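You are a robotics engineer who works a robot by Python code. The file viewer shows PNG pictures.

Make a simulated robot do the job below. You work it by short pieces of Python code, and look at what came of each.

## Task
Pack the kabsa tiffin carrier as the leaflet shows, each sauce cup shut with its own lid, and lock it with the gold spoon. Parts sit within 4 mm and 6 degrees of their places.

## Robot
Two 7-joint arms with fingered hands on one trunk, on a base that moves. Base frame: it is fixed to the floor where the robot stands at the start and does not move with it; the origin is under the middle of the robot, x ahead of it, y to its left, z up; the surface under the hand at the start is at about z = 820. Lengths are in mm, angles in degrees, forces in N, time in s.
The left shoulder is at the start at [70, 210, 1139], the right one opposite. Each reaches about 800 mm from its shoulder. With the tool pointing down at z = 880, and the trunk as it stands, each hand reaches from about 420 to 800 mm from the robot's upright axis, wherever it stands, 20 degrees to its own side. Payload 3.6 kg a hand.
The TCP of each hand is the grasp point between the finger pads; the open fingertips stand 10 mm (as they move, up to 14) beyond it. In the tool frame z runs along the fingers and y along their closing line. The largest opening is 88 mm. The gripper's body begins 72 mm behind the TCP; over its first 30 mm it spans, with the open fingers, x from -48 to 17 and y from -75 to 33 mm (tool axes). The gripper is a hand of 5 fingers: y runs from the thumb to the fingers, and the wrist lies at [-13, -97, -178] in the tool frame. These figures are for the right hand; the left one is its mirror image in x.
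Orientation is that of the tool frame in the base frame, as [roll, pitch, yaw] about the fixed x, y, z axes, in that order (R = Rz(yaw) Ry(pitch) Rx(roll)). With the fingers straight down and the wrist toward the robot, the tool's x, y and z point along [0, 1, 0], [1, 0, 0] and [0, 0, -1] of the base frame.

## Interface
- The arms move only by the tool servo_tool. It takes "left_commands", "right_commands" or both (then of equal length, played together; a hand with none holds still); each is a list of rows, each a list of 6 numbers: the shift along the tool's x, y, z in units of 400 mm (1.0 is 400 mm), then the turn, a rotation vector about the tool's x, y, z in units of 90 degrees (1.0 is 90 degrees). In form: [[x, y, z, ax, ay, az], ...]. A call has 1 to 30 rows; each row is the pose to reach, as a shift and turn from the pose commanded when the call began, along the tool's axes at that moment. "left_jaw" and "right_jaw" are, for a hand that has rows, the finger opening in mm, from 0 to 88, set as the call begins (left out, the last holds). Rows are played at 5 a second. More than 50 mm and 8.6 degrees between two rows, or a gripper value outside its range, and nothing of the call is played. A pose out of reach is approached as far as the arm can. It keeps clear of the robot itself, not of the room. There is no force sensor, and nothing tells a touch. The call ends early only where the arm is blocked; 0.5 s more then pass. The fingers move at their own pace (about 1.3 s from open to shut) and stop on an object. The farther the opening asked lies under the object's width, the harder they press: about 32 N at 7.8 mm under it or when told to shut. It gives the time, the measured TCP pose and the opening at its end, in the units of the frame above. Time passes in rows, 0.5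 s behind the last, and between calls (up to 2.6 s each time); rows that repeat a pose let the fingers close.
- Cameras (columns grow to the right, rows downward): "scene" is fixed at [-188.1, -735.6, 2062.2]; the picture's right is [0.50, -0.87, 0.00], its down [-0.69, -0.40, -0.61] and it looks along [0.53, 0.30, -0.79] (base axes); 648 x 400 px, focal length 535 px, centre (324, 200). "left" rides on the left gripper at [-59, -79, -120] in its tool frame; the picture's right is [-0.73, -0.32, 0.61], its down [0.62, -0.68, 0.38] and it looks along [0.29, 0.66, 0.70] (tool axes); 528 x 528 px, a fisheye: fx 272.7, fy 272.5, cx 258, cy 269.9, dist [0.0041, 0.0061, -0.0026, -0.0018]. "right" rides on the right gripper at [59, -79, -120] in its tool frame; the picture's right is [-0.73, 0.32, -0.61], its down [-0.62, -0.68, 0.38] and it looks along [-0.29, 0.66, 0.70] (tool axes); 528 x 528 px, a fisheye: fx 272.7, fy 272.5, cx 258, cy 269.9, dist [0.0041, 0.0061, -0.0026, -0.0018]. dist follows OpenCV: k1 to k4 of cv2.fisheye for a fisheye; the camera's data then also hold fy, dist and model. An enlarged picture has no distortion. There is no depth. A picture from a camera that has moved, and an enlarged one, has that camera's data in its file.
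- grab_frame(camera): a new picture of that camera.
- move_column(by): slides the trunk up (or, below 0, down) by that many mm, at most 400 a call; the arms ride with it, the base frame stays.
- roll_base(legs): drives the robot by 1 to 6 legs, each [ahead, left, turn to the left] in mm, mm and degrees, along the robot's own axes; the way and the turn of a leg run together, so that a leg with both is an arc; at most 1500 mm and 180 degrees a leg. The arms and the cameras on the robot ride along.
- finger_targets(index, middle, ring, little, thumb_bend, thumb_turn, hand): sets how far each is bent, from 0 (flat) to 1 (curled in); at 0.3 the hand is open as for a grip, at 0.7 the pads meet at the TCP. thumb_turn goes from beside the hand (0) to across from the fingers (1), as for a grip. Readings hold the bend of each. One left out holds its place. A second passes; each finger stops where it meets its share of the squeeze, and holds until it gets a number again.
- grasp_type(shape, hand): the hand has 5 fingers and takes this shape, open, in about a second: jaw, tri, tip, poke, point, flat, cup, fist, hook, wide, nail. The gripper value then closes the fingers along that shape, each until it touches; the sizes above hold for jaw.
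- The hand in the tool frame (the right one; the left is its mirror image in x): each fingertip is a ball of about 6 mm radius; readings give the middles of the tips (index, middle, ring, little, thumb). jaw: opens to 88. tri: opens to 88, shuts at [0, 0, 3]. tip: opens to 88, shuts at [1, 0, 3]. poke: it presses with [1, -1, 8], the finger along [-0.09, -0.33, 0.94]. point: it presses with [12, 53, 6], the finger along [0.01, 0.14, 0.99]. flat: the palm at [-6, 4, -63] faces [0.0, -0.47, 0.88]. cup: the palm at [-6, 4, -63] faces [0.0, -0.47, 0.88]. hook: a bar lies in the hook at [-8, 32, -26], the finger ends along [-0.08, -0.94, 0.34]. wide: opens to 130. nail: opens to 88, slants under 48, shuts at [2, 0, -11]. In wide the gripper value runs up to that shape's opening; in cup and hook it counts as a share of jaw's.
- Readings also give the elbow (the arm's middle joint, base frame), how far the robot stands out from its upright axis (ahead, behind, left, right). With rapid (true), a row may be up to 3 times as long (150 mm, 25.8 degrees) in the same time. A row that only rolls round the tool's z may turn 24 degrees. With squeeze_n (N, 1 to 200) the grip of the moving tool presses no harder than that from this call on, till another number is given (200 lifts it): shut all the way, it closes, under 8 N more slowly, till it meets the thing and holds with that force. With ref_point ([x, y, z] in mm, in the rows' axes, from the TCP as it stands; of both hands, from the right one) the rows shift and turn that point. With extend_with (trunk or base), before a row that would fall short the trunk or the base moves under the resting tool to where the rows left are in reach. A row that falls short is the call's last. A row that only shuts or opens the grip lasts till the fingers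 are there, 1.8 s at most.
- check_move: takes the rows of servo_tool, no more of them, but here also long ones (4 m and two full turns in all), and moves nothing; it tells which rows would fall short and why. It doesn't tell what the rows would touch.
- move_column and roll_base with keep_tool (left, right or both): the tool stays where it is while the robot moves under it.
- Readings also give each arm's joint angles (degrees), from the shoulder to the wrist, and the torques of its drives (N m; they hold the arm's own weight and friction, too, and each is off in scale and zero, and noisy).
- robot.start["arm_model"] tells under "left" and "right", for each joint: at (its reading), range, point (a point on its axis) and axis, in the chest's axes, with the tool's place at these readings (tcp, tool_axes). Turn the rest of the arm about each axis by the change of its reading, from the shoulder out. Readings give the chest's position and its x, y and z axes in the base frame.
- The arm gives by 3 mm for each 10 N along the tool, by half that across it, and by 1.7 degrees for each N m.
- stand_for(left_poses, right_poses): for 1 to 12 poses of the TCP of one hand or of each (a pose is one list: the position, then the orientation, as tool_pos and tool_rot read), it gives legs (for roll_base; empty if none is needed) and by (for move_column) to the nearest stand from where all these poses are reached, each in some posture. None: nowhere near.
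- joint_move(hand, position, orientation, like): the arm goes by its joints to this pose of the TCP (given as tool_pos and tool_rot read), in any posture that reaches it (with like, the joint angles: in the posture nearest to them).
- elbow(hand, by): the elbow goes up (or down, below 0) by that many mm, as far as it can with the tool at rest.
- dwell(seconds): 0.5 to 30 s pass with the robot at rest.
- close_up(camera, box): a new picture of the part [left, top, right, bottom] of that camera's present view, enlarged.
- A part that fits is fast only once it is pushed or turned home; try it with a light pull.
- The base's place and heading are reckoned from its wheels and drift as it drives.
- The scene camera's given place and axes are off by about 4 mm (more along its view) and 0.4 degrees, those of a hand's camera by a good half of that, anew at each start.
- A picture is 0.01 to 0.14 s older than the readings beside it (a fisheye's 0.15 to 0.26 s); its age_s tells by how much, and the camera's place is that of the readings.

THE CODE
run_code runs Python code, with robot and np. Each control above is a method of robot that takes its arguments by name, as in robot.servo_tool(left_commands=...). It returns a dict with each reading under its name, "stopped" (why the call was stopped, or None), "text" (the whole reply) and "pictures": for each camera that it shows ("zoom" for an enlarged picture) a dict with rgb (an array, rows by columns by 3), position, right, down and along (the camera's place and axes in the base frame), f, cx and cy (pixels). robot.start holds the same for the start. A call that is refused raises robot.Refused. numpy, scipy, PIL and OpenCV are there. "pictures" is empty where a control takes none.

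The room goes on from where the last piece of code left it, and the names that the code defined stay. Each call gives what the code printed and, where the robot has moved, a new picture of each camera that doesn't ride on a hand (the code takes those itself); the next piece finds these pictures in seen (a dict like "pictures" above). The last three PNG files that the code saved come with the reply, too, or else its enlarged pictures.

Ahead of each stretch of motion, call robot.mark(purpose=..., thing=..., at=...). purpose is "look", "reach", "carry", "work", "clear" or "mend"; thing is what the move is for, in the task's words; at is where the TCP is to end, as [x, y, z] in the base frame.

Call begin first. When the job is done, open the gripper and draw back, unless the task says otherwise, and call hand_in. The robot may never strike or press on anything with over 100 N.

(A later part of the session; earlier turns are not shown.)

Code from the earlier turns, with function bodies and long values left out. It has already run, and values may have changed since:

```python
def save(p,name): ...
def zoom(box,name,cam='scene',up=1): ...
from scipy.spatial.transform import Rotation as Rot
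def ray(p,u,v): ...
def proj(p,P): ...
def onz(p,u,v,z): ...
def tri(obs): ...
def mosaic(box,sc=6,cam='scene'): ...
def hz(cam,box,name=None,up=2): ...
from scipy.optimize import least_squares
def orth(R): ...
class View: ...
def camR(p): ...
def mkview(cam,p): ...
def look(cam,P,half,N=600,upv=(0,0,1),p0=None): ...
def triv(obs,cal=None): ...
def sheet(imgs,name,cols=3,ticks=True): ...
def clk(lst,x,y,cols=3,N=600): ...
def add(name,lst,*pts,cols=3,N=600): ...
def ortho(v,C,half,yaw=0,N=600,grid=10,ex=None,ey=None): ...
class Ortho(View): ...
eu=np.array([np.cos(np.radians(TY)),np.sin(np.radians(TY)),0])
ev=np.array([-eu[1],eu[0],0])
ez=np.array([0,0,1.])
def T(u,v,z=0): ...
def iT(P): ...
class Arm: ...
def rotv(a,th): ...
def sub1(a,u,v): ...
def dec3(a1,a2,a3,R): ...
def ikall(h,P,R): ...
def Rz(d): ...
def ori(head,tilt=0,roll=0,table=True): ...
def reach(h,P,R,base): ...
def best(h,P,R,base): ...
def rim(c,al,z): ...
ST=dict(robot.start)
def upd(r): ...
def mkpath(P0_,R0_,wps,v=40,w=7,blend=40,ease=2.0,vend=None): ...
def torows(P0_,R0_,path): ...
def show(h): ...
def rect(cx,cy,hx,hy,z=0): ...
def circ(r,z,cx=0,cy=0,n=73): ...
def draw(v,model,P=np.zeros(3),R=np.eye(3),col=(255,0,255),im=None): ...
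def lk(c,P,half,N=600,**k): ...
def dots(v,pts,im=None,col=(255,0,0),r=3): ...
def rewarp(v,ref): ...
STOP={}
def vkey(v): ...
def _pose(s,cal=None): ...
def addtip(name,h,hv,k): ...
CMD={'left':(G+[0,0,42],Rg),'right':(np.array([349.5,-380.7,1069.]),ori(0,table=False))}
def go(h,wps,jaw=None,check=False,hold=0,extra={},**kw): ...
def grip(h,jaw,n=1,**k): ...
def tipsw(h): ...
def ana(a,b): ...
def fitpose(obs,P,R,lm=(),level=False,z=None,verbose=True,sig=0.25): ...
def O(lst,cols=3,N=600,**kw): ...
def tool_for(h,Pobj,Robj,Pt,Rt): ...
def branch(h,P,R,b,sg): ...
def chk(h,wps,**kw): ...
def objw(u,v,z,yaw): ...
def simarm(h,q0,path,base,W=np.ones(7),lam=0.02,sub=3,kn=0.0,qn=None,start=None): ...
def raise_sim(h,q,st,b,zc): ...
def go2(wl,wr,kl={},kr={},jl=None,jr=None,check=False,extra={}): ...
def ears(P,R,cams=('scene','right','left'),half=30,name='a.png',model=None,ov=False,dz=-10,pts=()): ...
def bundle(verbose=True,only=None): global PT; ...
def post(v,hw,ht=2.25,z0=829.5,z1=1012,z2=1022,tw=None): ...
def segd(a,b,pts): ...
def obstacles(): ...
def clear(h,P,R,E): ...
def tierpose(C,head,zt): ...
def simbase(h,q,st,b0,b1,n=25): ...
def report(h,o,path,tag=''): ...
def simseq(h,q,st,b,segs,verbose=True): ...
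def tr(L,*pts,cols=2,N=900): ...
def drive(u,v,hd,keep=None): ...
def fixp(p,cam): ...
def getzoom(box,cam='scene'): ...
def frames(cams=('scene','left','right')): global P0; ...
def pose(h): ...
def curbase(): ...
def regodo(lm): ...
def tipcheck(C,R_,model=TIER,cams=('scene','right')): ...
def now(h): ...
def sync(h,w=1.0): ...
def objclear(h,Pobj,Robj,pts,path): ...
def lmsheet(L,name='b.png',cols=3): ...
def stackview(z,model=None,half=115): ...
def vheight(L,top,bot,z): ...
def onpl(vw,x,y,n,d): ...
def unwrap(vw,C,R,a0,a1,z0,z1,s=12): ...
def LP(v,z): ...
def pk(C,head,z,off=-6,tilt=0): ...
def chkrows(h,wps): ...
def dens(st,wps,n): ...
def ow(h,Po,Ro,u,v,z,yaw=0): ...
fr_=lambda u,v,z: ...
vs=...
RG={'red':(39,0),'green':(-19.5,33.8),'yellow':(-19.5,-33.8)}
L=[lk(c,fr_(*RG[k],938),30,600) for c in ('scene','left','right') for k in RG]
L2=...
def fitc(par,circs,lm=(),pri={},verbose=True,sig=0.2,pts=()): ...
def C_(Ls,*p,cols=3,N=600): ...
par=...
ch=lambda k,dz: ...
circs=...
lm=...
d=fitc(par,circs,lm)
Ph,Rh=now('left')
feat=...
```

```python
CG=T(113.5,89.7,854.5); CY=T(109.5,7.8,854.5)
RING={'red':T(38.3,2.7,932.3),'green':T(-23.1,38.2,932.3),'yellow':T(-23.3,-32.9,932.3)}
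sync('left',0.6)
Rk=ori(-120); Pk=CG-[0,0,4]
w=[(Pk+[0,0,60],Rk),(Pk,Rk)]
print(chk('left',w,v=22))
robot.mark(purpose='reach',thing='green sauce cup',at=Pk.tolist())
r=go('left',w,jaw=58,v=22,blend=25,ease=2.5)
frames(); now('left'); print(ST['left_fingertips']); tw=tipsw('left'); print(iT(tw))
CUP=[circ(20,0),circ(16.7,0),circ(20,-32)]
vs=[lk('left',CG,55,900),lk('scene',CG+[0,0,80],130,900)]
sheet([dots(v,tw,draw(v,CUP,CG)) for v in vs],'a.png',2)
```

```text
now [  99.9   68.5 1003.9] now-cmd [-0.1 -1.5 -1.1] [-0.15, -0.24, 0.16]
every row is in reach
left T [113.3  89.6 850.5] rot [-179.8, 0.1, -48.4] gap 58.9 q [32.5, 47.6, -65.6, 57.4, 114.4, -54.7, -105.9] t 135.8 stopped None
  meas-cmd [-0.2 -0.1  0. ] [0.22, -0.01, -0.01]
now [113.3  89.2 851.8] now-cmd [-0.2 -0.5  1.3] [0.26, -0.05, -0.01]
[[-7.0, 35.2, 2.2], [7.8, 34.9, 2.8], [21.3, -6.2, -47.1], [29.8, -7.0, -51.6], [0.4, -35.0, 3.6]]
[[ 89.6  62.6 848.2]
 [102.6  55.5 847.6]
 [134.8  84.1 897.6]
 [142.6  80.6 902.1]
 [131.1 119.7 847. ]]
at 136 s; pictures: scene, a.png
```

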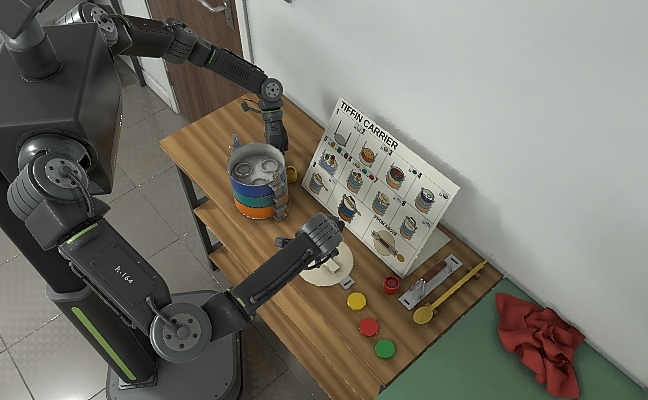

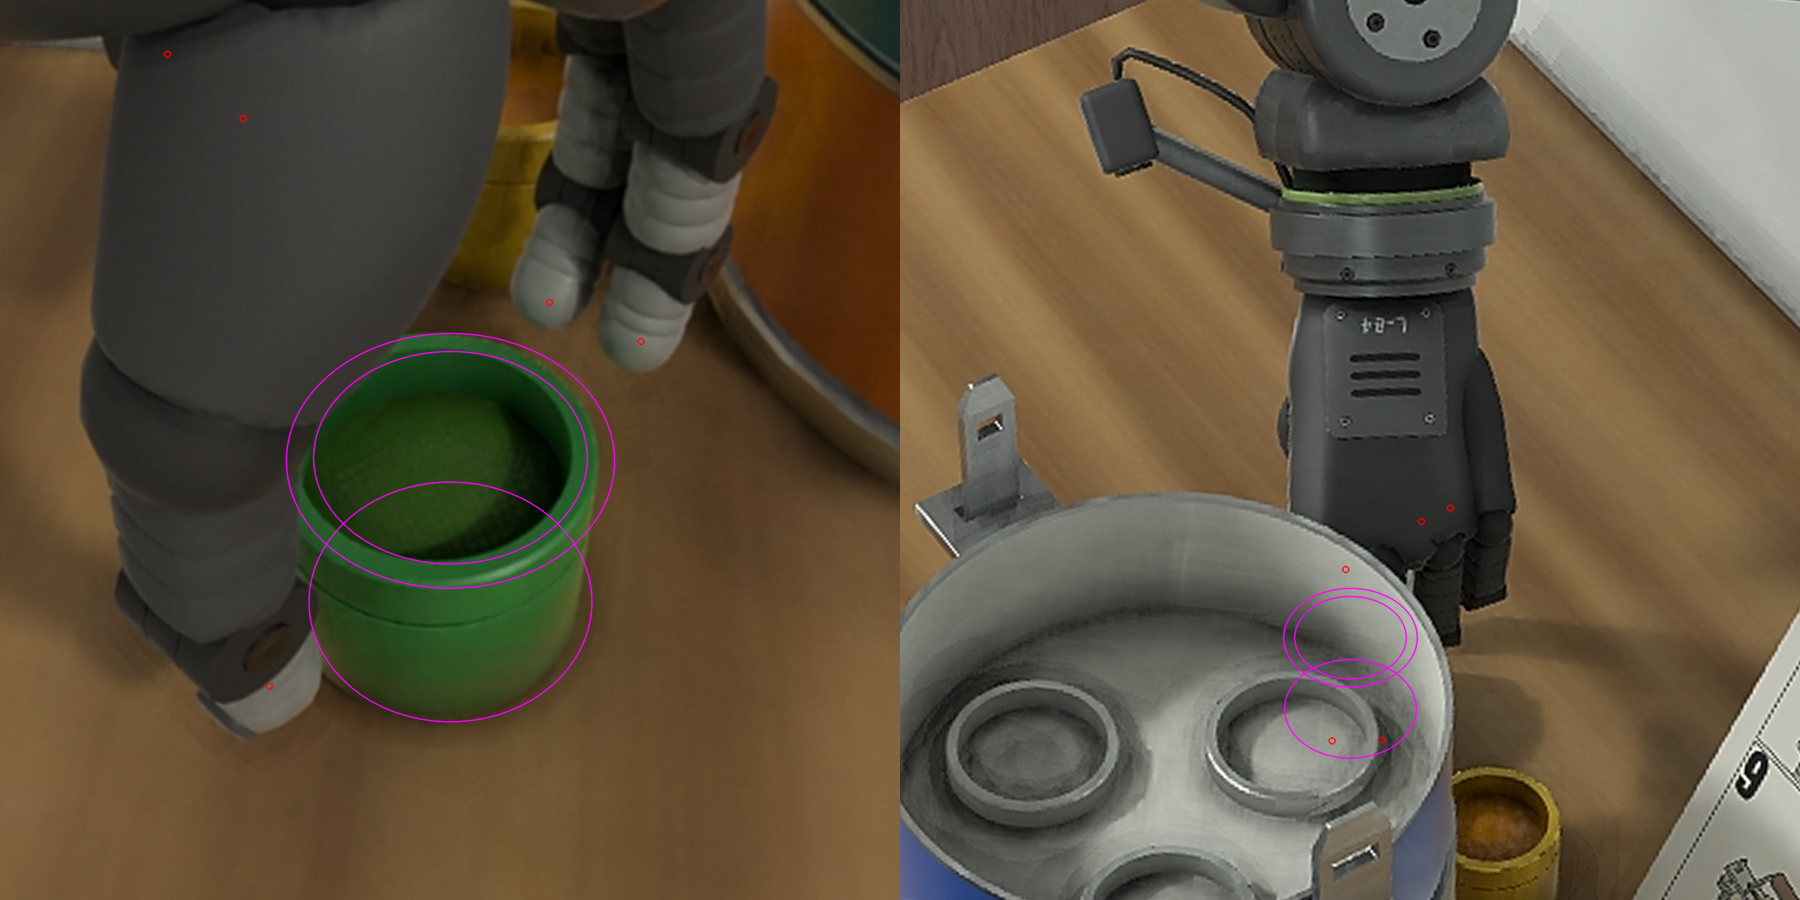

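```python
P,R=CMD['left']
r=go('left',[(P+R@[1.2,-0.8,1.0],R)],jaw=0,v=1,ease=0.5,hold=3,extra=dict(squeeze_n=12))
print(ST['left_fingertips'],ST['left_bend'])
robot.mark(purpose='carry',thing='green sauce cup',at=(RING['green']+[0,0,28]).tolist())
P,R=CMD['left']
r=go('left',[(P+[0,0,25],R)],v=10,ease=1.5)
print(ST['left_fingertips'])
frames(); now('left'); tw=tipsw('left')
vs=[lk('left',CG+[0,0,15],40,900),lk('scene',CG+[0,0,80],130,900)]
sheet([dots(v,tw,draw(v,CUP,CG+[0,0,25])) for v in vs],'a.png',2)
```

```text
left T [114.3  89.6 850.7] rot [-179.8, 0.1, -48.4] gap 33.7 q [32.8, 47.1, -65.5, 56.3, 114.4, -55.1, -106.4] t 138.1 stopped None
  meas-cmd [-0.6 -0.1  1.2] [0.22, -0.01, -0.01]
[[-6.3, 21.4, 3.2], [7.1, 21.3, 3.0], [20.4, -6.3, -52.2], [31.1, -5.3, -56.9], [-0.5, -24.1, 2.6]] [0.55, 0.56, 1.0, 1.0, 0.55, 1.0]
left T [115.5  89.6 874.3] rot [-179.7, 0.1, -48.4] gap 32.9 q [33.2, 51.3, -65.3, 63.7, 113.2, -54.9, -101.6] t 139.3 stopped None
  meas-cmd [ 0.6 -0.2 -0.2] [0.31, -0.06, -0.01]
[[-6.3, 21.4, 3.2], [7.4, 21.9, 3.7], [21.1, -4.5, -54.7], [31.0, -5.3, -59.1], [-0.5, -24.1, 2.6]]
now [115.7  90.  874.9] now-cmd [0.7 0.2 0.4] [0.34, -0.1, -0.02]
at 139 s; pictures: scene, a.png
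```

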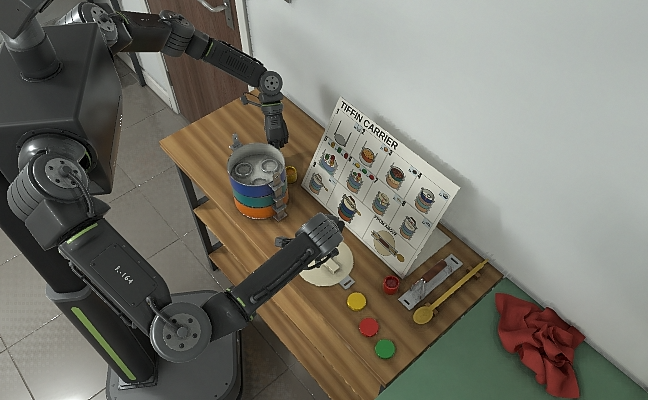

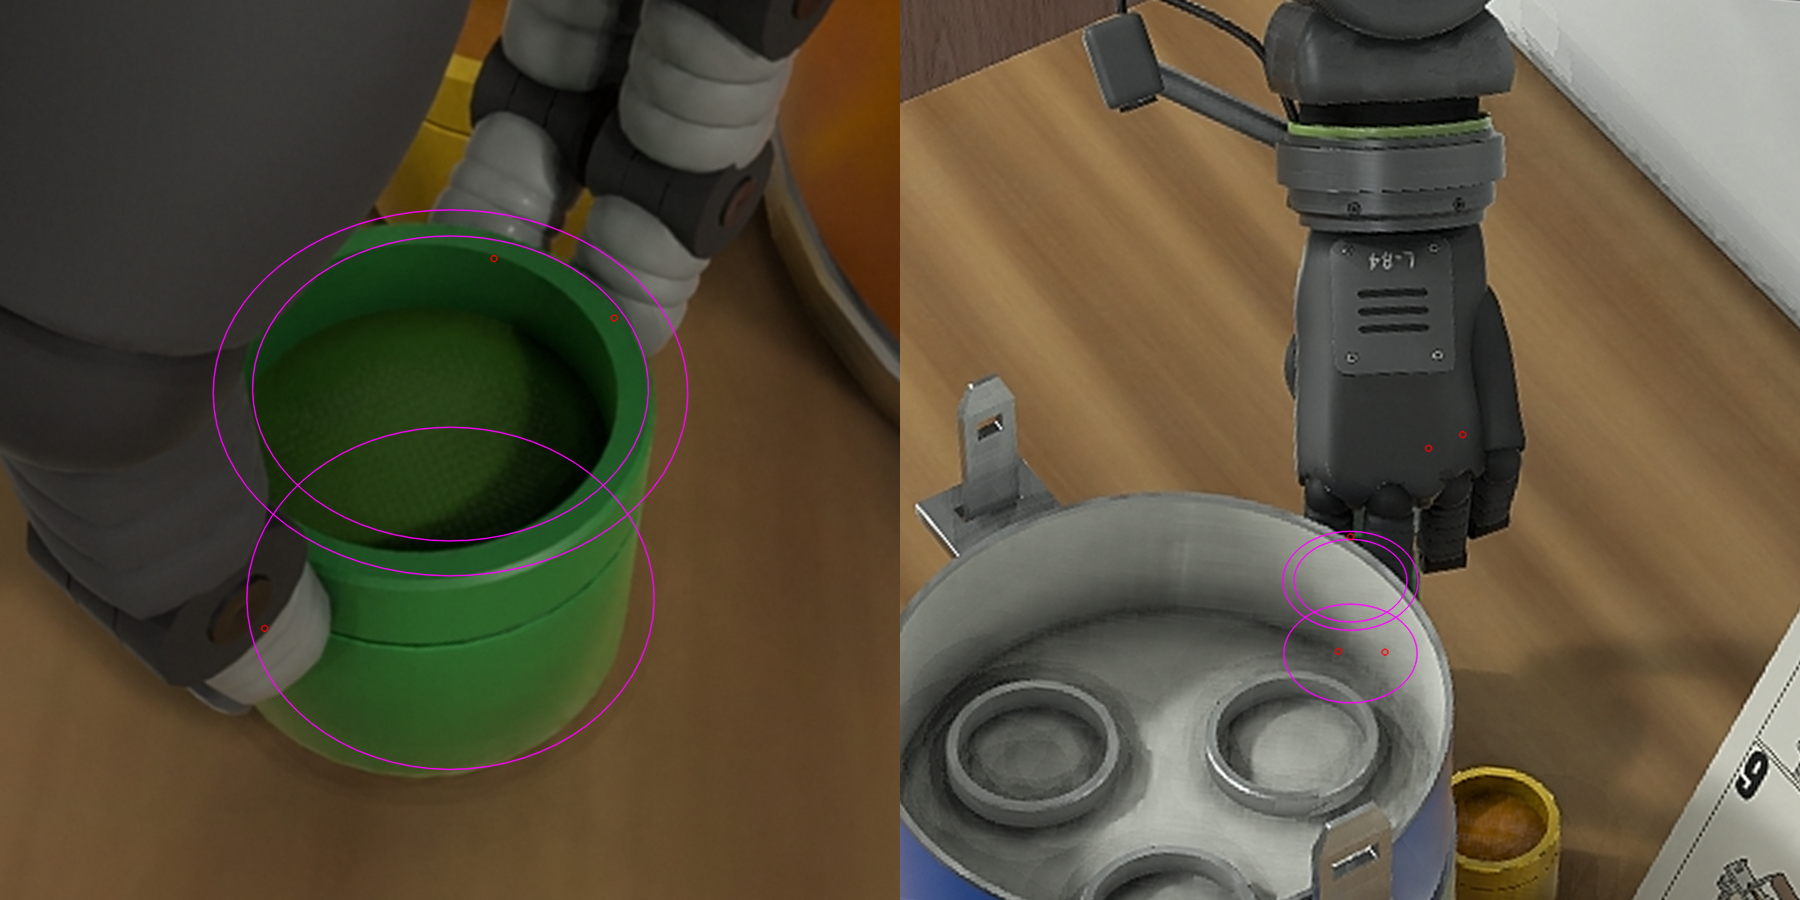

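```python
def fitcyl(P,circs,lm=(),extra=(),sig=0.2,tiltsd=5,verbose=True,fixstop=False):
    "circs: [(r,dz,[obs])] about the axis through P; extra: fixed level circles [(C,r,[obs])]; returns P,R"
    allo=[o for c in circs for o in c[2]]+[o for _,o in lm]+[o for c in extra for o in c[2]]
    keys=sorted({vkey(o[0]) for o in allo if o[0].cam!='scene'})
    def ce(C,n_,rr,ob):
        out=[]
        for v,a,b in ob:
            o,dr=v.ray(a,b); X=o+dr*((C-o)@n_)/(dr@n_); n=X-C; l=np.linalg.norm(n); n/=l
            out.append((l-rr)*abs(dr@n_)/np.hypot(dr@n_,n@dr)/sig)
        return out
    def un(x): return P+x[:3],Rot.from_rotvec(np.radians(x[3]*eu+x[4]*ev)).as_matrix()
    def res(x):
        p,r=un(x); out=[]
        for i,k in enumerate(keys): STOP[k]=x[5+6*i:11+6*i].copy()
        for rr,dz,ob in circs: out+=ce(p+dz*r[:,2],r[:,2],rr,ob)
        for C,rr,ob in extra: out+=ce(C,ez,rr,ob)
        for m,(v,a,b) in lm:
            X=PT[m] if isinstance(m,str) else m; out+=list((v.proj(X).ravel()-[a,b])*np.linalg.norm(X-v.pos0)/v.f/sig)
        return np.r_[out,x[:3]/20,x[3:5]/tiltsd,x[5:]/np.tile([1,1,1,.12,.12,.12],len(keys))*(100 if fixstop else 1)]
    s=least_squares(res,np.zeros(5+6*len(keys))); res(s.x); p,r=un(s.x)
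    if verbose:
        sd=np.sqrt(np.diag(np.linalg.inv(s.jac.T@s.jac))); n=len(s.fun)-5-6*len(keys)
        print('top',iT(p),'tilt about u,v',np.round(s.x[3:5],1),'sd',np.round(sd[:5],2).tolist(),'\n res',np.round(s.fun[:n]*sig,1).tolist(),[(k[0],np.round(STOP[k],2).tolist()) for k in keys])
    return p,r
HOLD={}
def sethold(h,Po,Ro):
    P,R=CMD[h]; HOLD[h]=(R.T@(Po-P),R.T@Ro); print('in tool',np.round(HOLD[h][0],1),'axis',np.round(HOLD[h][1][:,2],3))
def hw(h,Pt,Rt):
    p,r=HOLD[h]; R=Rt@r.T; return Pt-R@p,R
def hc(h,Pt,head,tilt=0,roll=0):
    "round thing: upright at Pt with the hand at about this heading"
    p,r=HOLD[h]; R=ori(head,tilt,roll); a=R@r[:,2]; D=Rot.align_vectors([ez],[a])[0].as_matrix(); R=D@R; return Pt-R@p,R
def held(h):
    P,R=CMD[h]; p,r=HOLD[h]; return P+R@p,R@r
vv=[vs[0]]
c2=lambda *p:C_(vv,*p,cols=1,N=900)
Pc,Rc=fitcyl(CG+[0,0,25],[(20,-.5,c2((420,223),(550,251),(630,318),(656,400))),(16.7,0,c2((420,244),(540,275),(616,385),(560,505),(420,549),(300,522))),(20,-8.8,c2((340,637),(450,645),(560,605),(620,555))),(20,-31.6,c2((300,738),(430,777),(560,735),(615,670)))],fixstop=True)
sethold('left',Pc,Rc)
sheet([draw(vs[0],CUP,Pc,Rc)],'a.png',1)
```

```text
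top [116.   90.6 879. ] tilt about u,v [-0.1  0.9] sd [0.15, 0.27, 0.41, 0.32, 0.41] 
 res [-0.0, -0.0, 0.0, -0.0, 0.1, -0.0, -0.1, 0.1, -0.2, -0.0, 0.2, 0.1, -0.1, 0.2, -0.1, 0.1, 0.1, -0.1] [('left', [0.0, -0.0, 0.0, -0.0, -0.0, 0.0])]
in tool [ 0.5 -1.3 -4.5] axis [ 0. -0. -1.]
at 139 s; pictures: a.png
```

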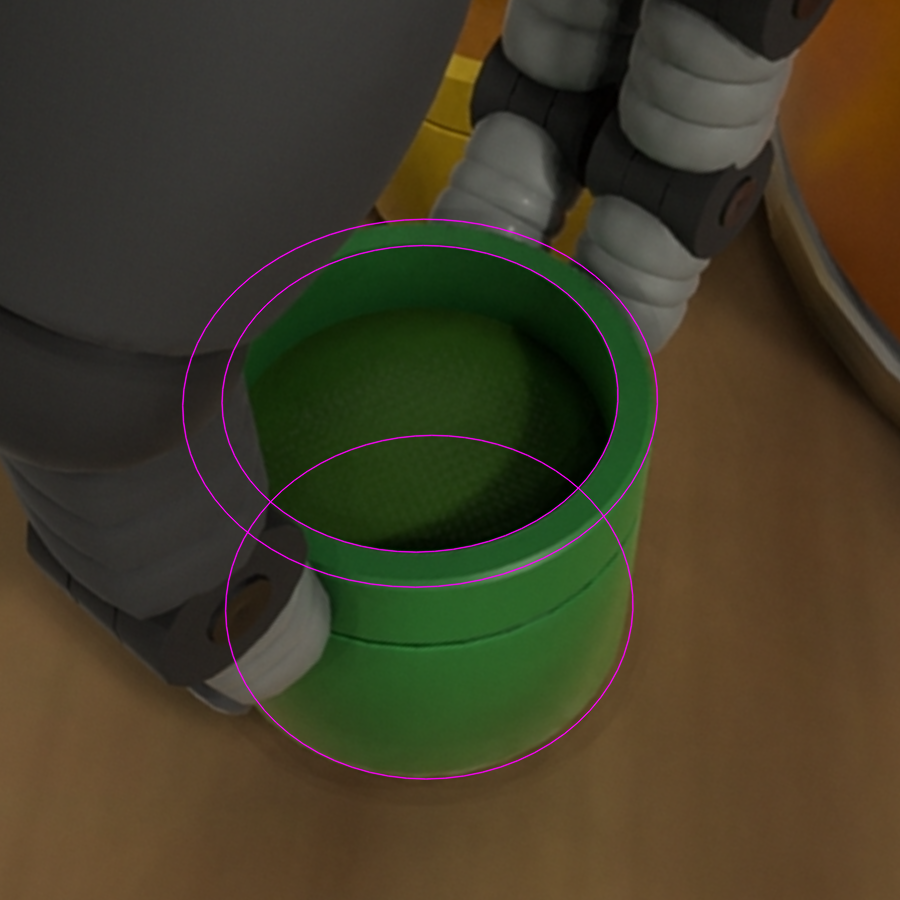

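```python
HD=-148; Rg=RING['green']
w=[hc('left',T(116,85,1000),-125),hc('left',T(70,45,1028),-140),hc('left',Rg+[0,0,92],HD),hc('left',Rg+[0,0,44],HD)]
kw=dict(v=24,w=6,blend=[30,25,22],ease=3)
path=mkpath(*CMD['left'],w,**dict(kw,v=6)); p,r_=HOLD['left']
for P_,R_ in path[::5]:
    c=iT(P_+R_@p); print(np.round(c),round(np.hypot(c[0]+2.7,c[1]-2.7)),end='; ')
print(chk('left',w,**kw)); simseq('left',np.array(ST['left_joint angles']),CMD['left'],curbase(),[('c',w)]);
```

```text
[116.  91. 880.] 148; [116.  89. 906.] 147; [116.  88. 936.] 146; [116.  87. 966.] 145; [112.  82. 993.] 140; [  98.   70. 1011.] 121; [  77.   53. 1022.] 94; [  51.   44. 1027.] 68; [  22.   41. 1026.] 46; [  -8.   39. 1024.] 37; [ -23.   38. 1009.] 41; [-23.  38. 980.] 41; every row is in reach
   c e0 m13(j6) dq5 c(37, ('palm', 'post')) [ 38.  60. -72. 106.  96. -60. -84.]
at 139 s; pictures: scene
```

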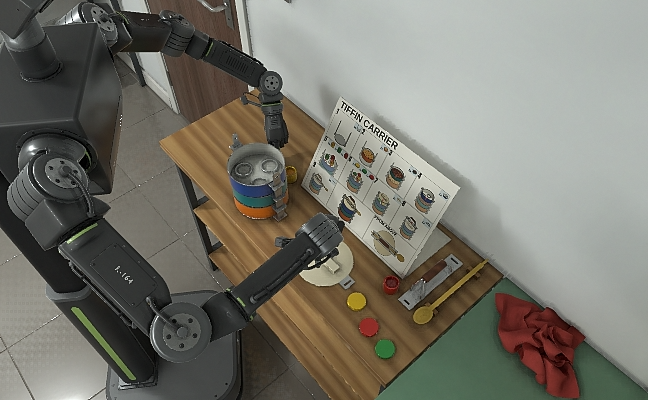

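```python
robot.mark(purpose='carry',thing='green sauce cup',at=hc('left',Rg+[0,0,32],HD)[0].tolist())
r=go('left',w,**kw,hold=1)
print(ST['left_fingertips'])
frames(); now('left')
RNG=[circ(23.7,7.5),circ(20.6,7.5)]
Pc,Rc=held('left')
L=[lk(c,Rg+[0,0,22],40,900) for c in ('left','scene')]
sheet(L,'a.png',2)
sheet([lk('right',Rg+[0,0,40],70,900),lk('scene',Rg+[0,0,60],100,900)],'b.png',2)
```

```text
left T [-23.3  38.4 971.1] rot [-179.4, -0.9, -76.3] gap 33.3 q [39.0, 60.1, -73.0, 106.2, 96.4, -59.8, -83.5] t 143.1 stopped None
  meas-cmd [ 1.   0.4 -0.7] [-0.12, -0.19, 0.1]
[[-6.3, 21.4, 3.2], [6.7, 21.4, 2.7], [20.9, -3.5, -55.4], [31.0, -5.3, -59.1], [-0.5, -24.1, 2.6]]
now [-24.3  38.2 971.5] now-cmd [ 0.   0.3 -0.2] [0.05, -0.04, 0.09]
at 143 s; pictures: scene, a.png, b.png
```

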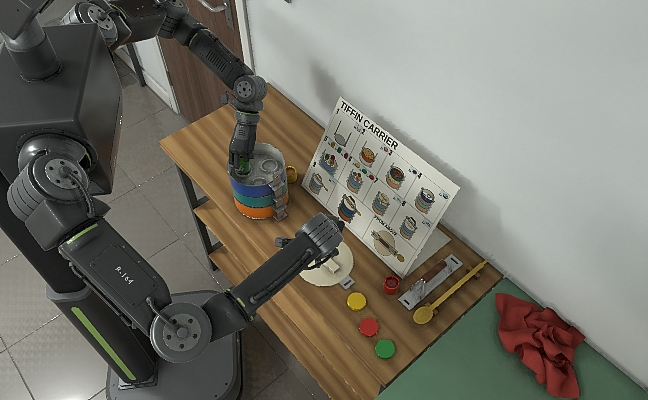

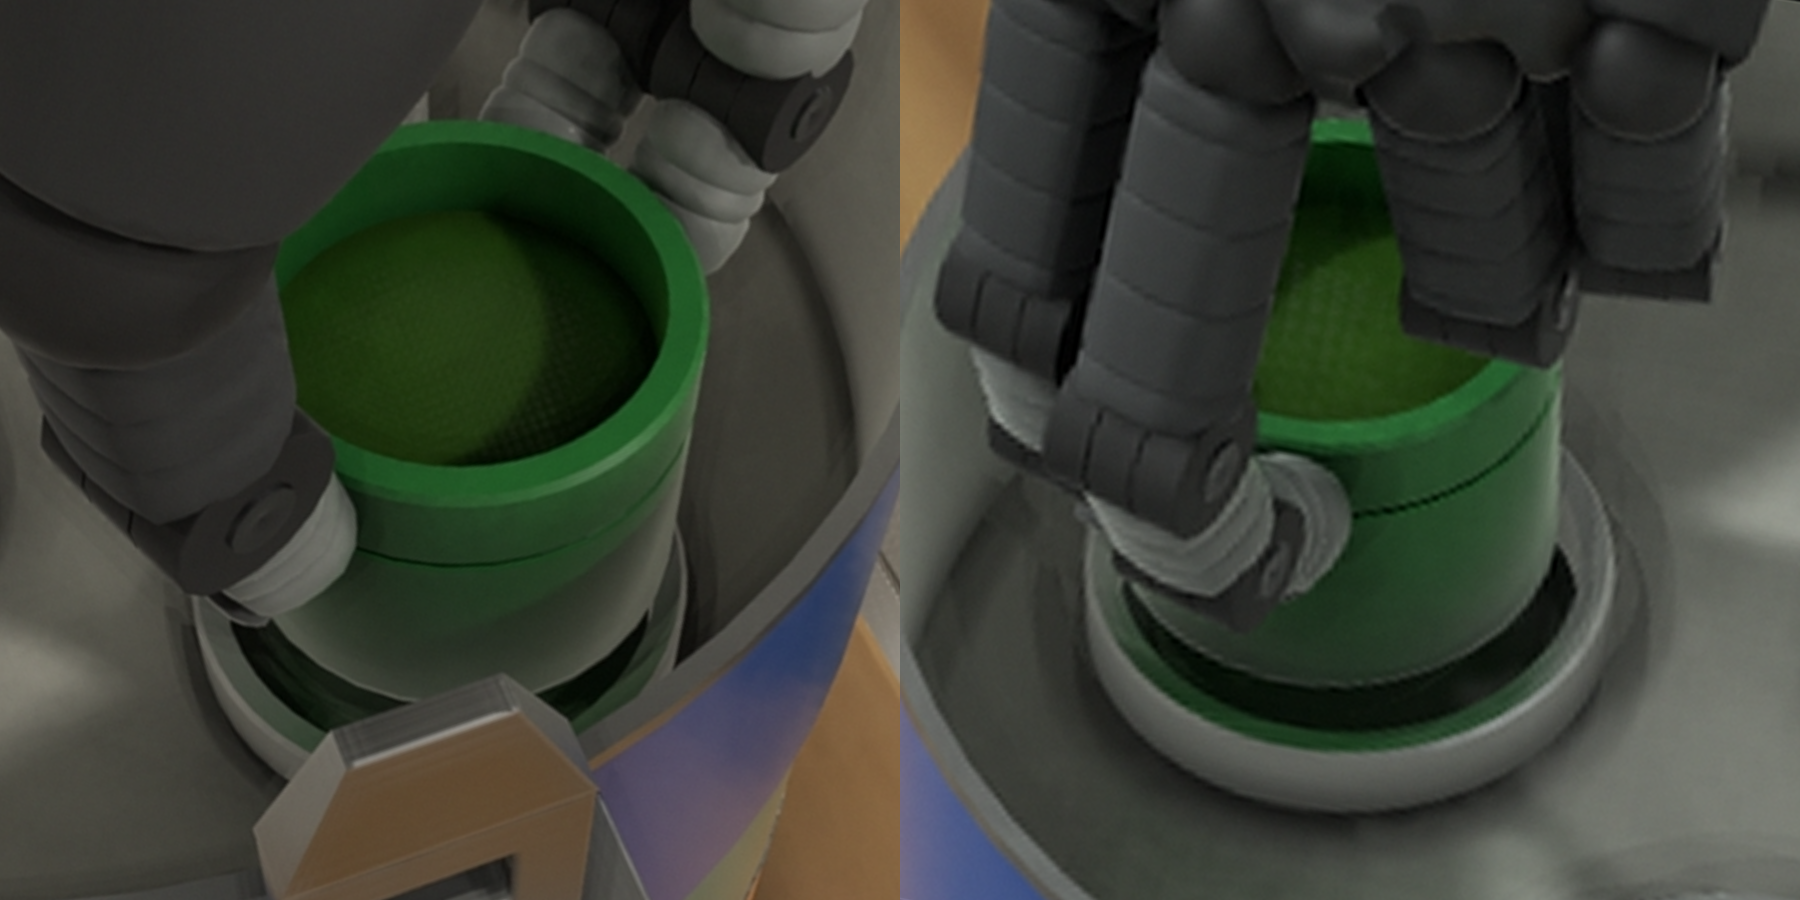

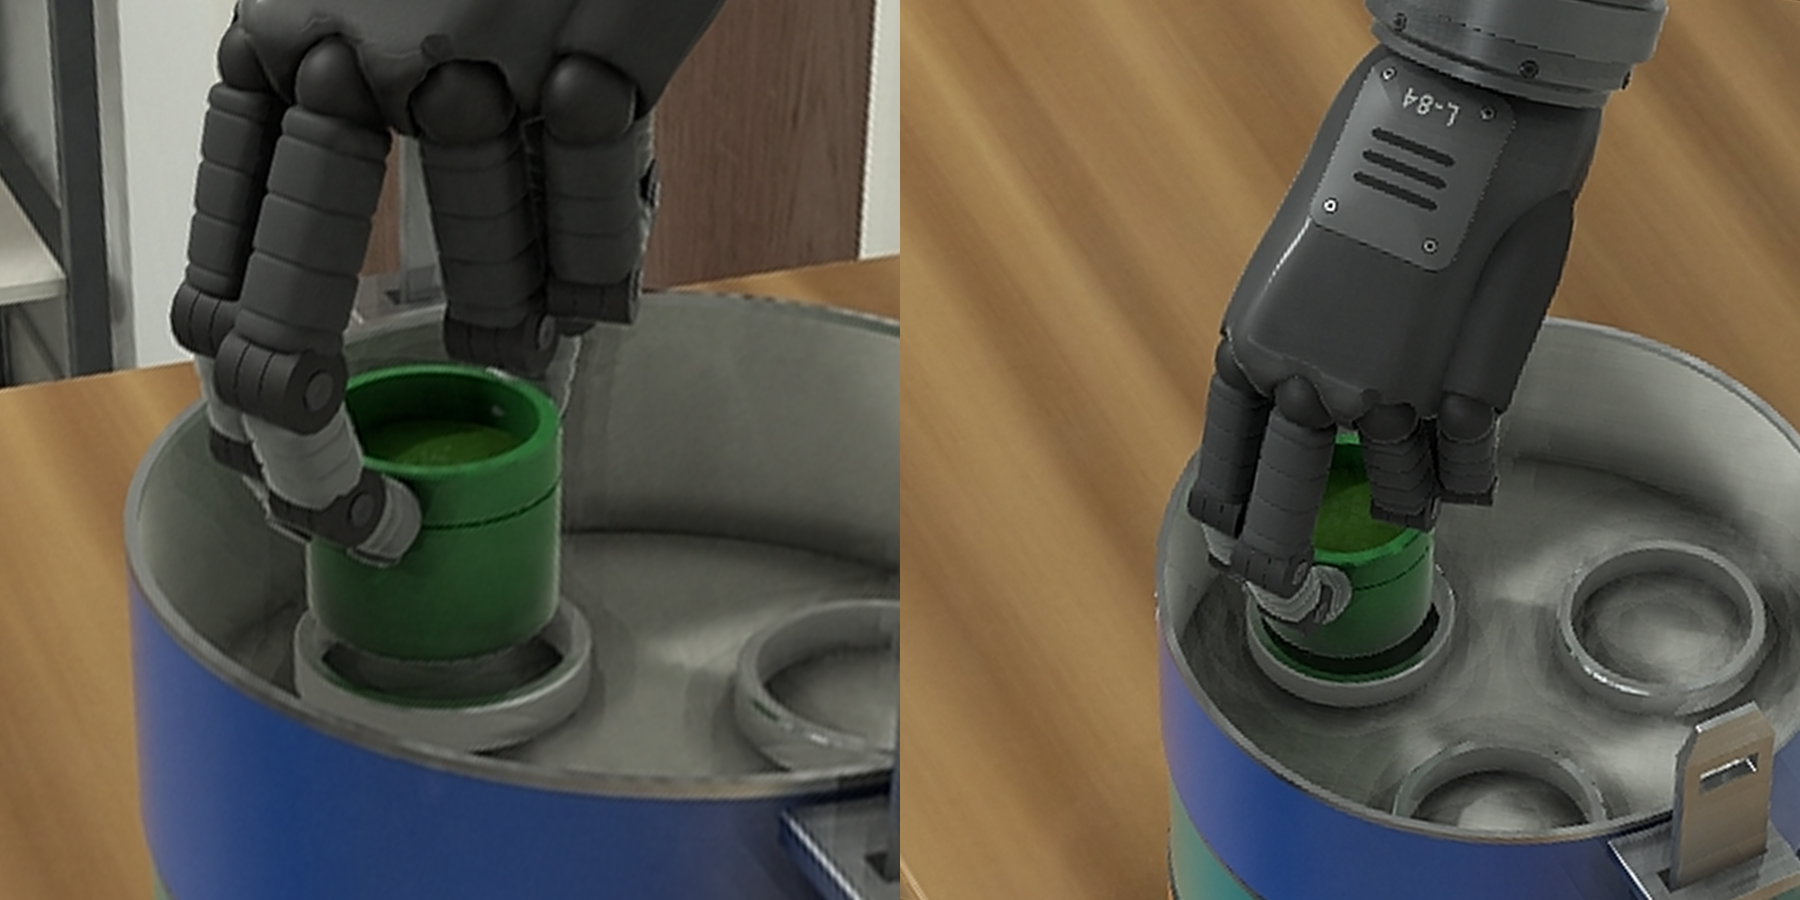

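```python
c2=lambda *p:C_(L,*p,cols=2,N=900)
def ringx(C,inner=(),outer=(),foot=()): return [(C+[0,0,7.5],20.6,inner),(C+[0,0,7.2],23.7,outer),(C,23.7,foot)]
def cupc(outer=(),inner=(),seam=(),bottom=()): return [(20,-.5,outer),(16.7,0,inner),(20,-8.8,seam),(20,-31.6,bottom)]
Pc,Rc=fitcyl(held('left')[0],cupc(c2((450,120),(600,160),(690,235),(709,310),(1335,118)),c2((450,141),(600,185),(669,300),(600,428),(455,466),(340,442),(1335,140),(1335,422),(1440,400),(1490,360)),
 c2((360,550),(460,566),(580,538),(660,483),(1360,516),(1450,495),(1540,422)),c2((285,635),(340,677),(410,700),(560,684),(630,630),(1335,687),(1220,662),(1450,662),(1530,600))),
 extra=ringx(Rg,c2((231,625),(270,685),(320,727),(645,620),(620,680),(575,717),(1335,731),(1200,695),(1470,697),(1577,590)),c2((195,600),(686,580),(1085,570),(1615,570)),c2((1345,813))))
print('foot',iT(Pc-31.6*Rc[:,2]),'ring',iT(Rg)); sethold('left',Pc,Rc)
sheet([draw(v,RNG,Rg,col=(0,255,255),im=draw(v,CUP,Pc,Rc)) for v in L],'a.png',2)
```

```text
top [-24.9  37.8 978.1] tilt about u,v [ 0.1 -0.2] sd [0.13, 0.11, 0.14, 0.24, 0.36] 
 res [-0.0, -0.4, 0.2, -0.0, -0.1, 0.2, 0.1, 0.1, 0.2, -0.0, 0.3, 0.0, -0.0, 0.2, -0.1, -0.0, -0.1, -0.2, 0.2, -0.0, 0.1, 0.1, -0.0, -0.0, -0.1, 0.0, -0.1, -0.1, -0.2, -0.1, -0.1, 0.1, -0.1, 0.0, -0.3, 0.3, 0.0, -0.1, 0.3, -0.8, 0.0, -0.2, -0.2, 0.0, 0.0, -0.0] [('left', [-1.77, -1.61, -0.56, 0.08, -0.03, -0.03])]
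foot [-24.8  37.8 946.5] ring [-23.1  38.2 932.3]
in tool [-0.   0.5 -6.4] axis [ 0. -0. -1.]
at 143 s; pictures: a.png
```

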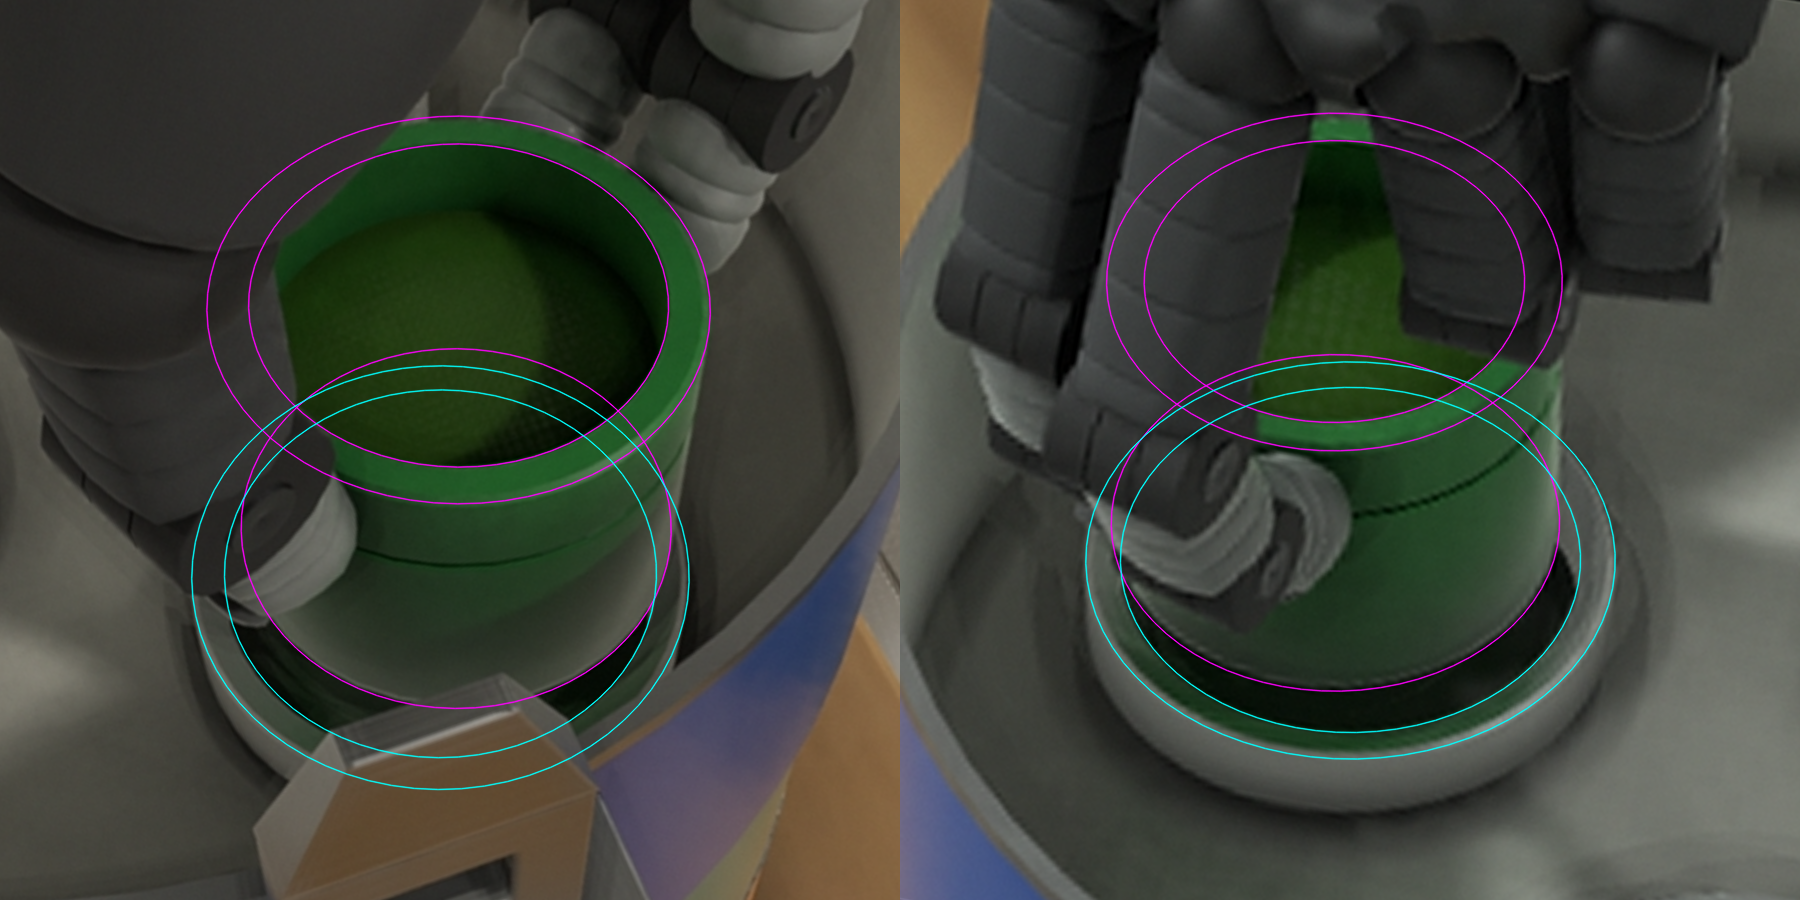

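```python
r=go('left',[hc('left',Rg+[0,0,43.5],HD),hc('left',Rg+[0,0,36],HD)],v=2.5,ease=1,blend=0.5)
print(ST['left_fingertips'])
frames(); now('left')
Pc,Rc=held('left')
L=[lk(c,Rg+[0,0,16],40,900) for c in ('left','scene')]
sheet([draw(v,CUP,Pc,Rc) for v in L],'a.png',2)
```

```text
left T [-20.7  37.6 963.7] rot [-179.4, -0.9, -76.3] gap 33.3 q [38.4, 59.2, -73.1, 104.3, 96.4, -59.4, -84.9] t 145.0 stopped None
  meas-cmd [ 1.8 -0.8  1.7] [-0.03, -0.37, 0.1]
[[-6.3, 21.4, 3.2], [6.7, 21.4, 2.7], [20.9, -3.5, -55.4], [31.0, -5.3, -59.1], [-0.5, -24.1, 2.6]]
now [-20.6  37.3 963.9] now-cmd [ 2.  -1.1  2. ] [-0.06, -0.25, 0.16]
at 145 s; pictures: scene, a.png
```

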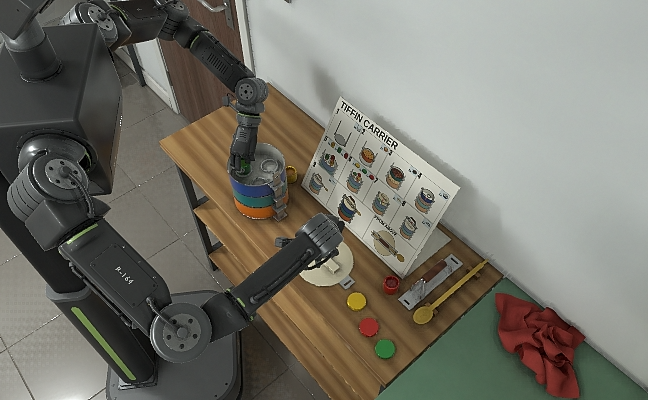

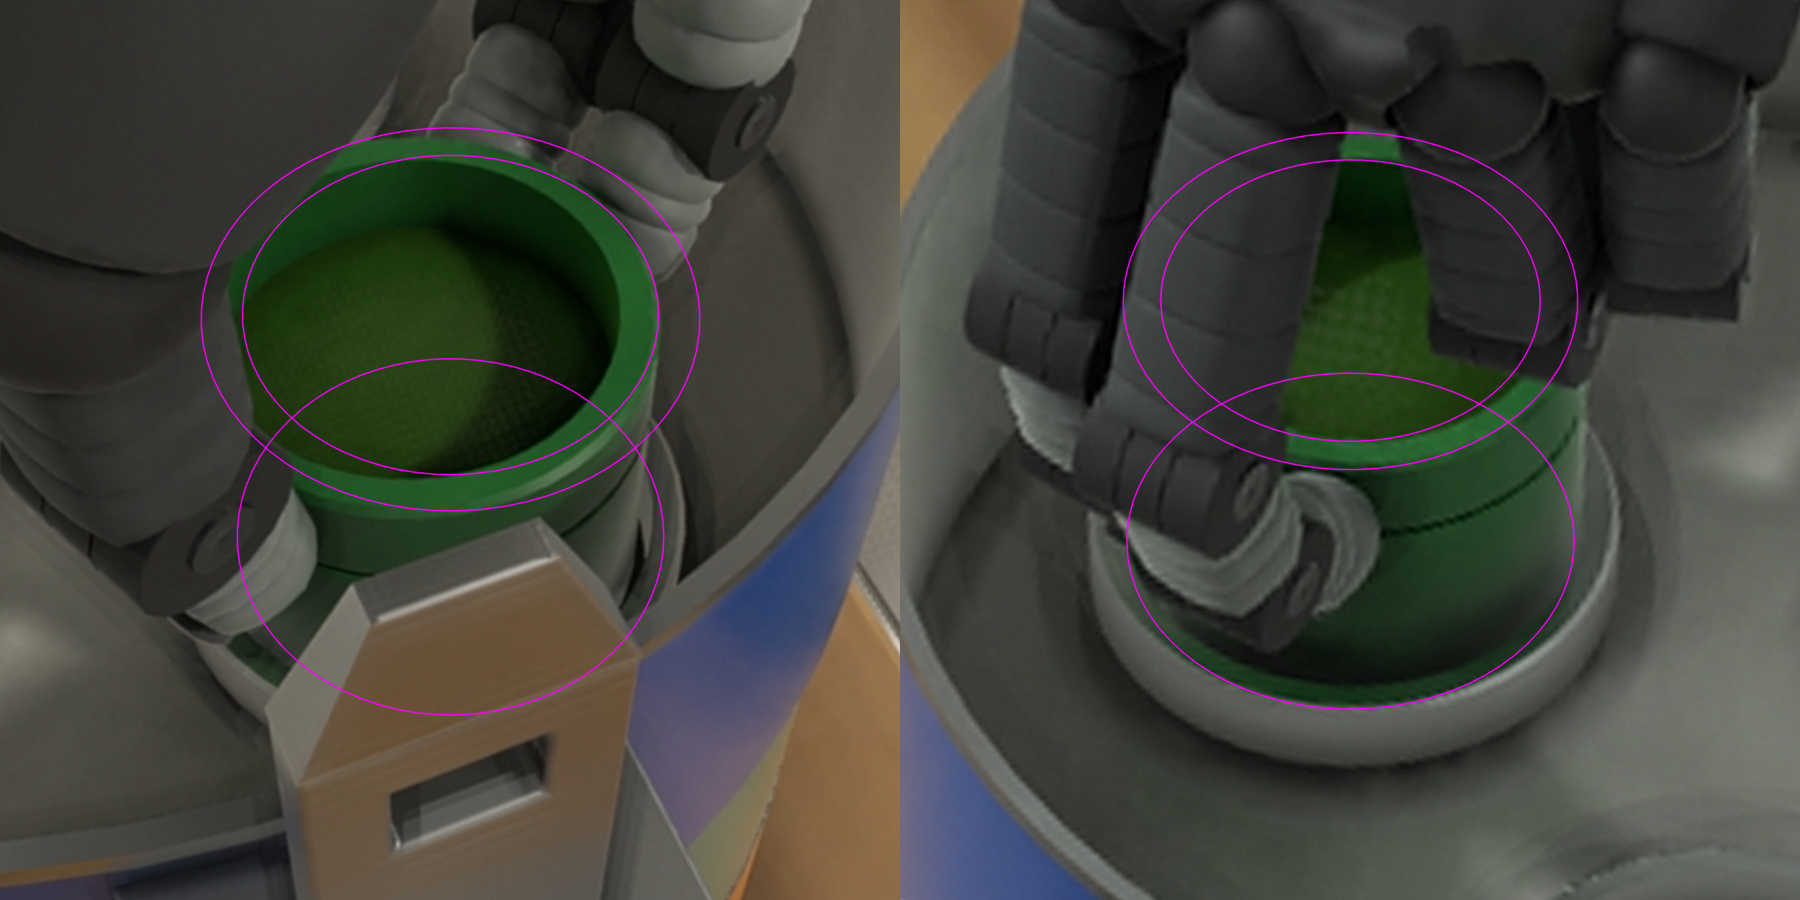

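```python
c2=lambda *p:C_(L,*p,cols=2,N=900)
lm=[(fr_(7.7,93.6,1013.2),c2((302,782))[0]),(fr_(-7.7,93.6,1013.2),c2((640,657))[0]),(fr_(7.7,89.8,1013.2),c2((268,712))[0])]
Pc,Rc=fitcyl(held('left')[0],cupc(c2((410,138),(560,180),(645,265),(657,330),(1360,135)),c2((410,161),(560,205),(620,325),(560,438),(410,478),(290,447),(1360,158),(1355,441),(1470,412),(1515,378)),
 c2((325,567),(580,523),(620,485),(1385,536),(1480,510),(1570,432))),
 extra=ringx(Rg,c2((1350,685),(1220,655),(1480,648)),c2((686,520),(1088,525),(1619,525)),c2((1352,766))),tiltsd=1,lm=lm)
print('foot',iT(Pc-31.6*Rc[:,2]),'ring',iT(Rg))
sheet([draw(v,RNG,Rg,col=(0,255,255),im=draw(v,CUP,Pc,Rc)) for v in L],'a.png',2)
sheet([lk('right',Rg+[0,0,16],36,900),lk('scene',Rg+[0,0,10],30,900)],'b.png',2)
```

```text
top [-22.  38. 968.] tilt about u,v [-0.5 -1.6] sd [0.15, 0.13, 0.19, 0.4, 0.58] 
 res [-0.0, -0.2, -0.0, -0.3, -0.1, -0.0, 0.3, -0.0, 0.2, -0.2, -0.1, 0.0, 0.0, -0.1, -0.2, 0.1, -0.2, 0.1, 0.1, 0.0, -0.1, -0.3, -0.2, -0.8, -0.0, -0.3, 0.3, -0.3, 0.0, 0.1, -0.3, 0.0, 0.1, -0.1] [('left', [0.51, -1.35, 0.19, 0.14, 0.05, -0.0])]
foot [-21.1  37.7 936.4] ring [-23.1  38.2 932.3]
at 145 s; pictures: a.png, b.png
```

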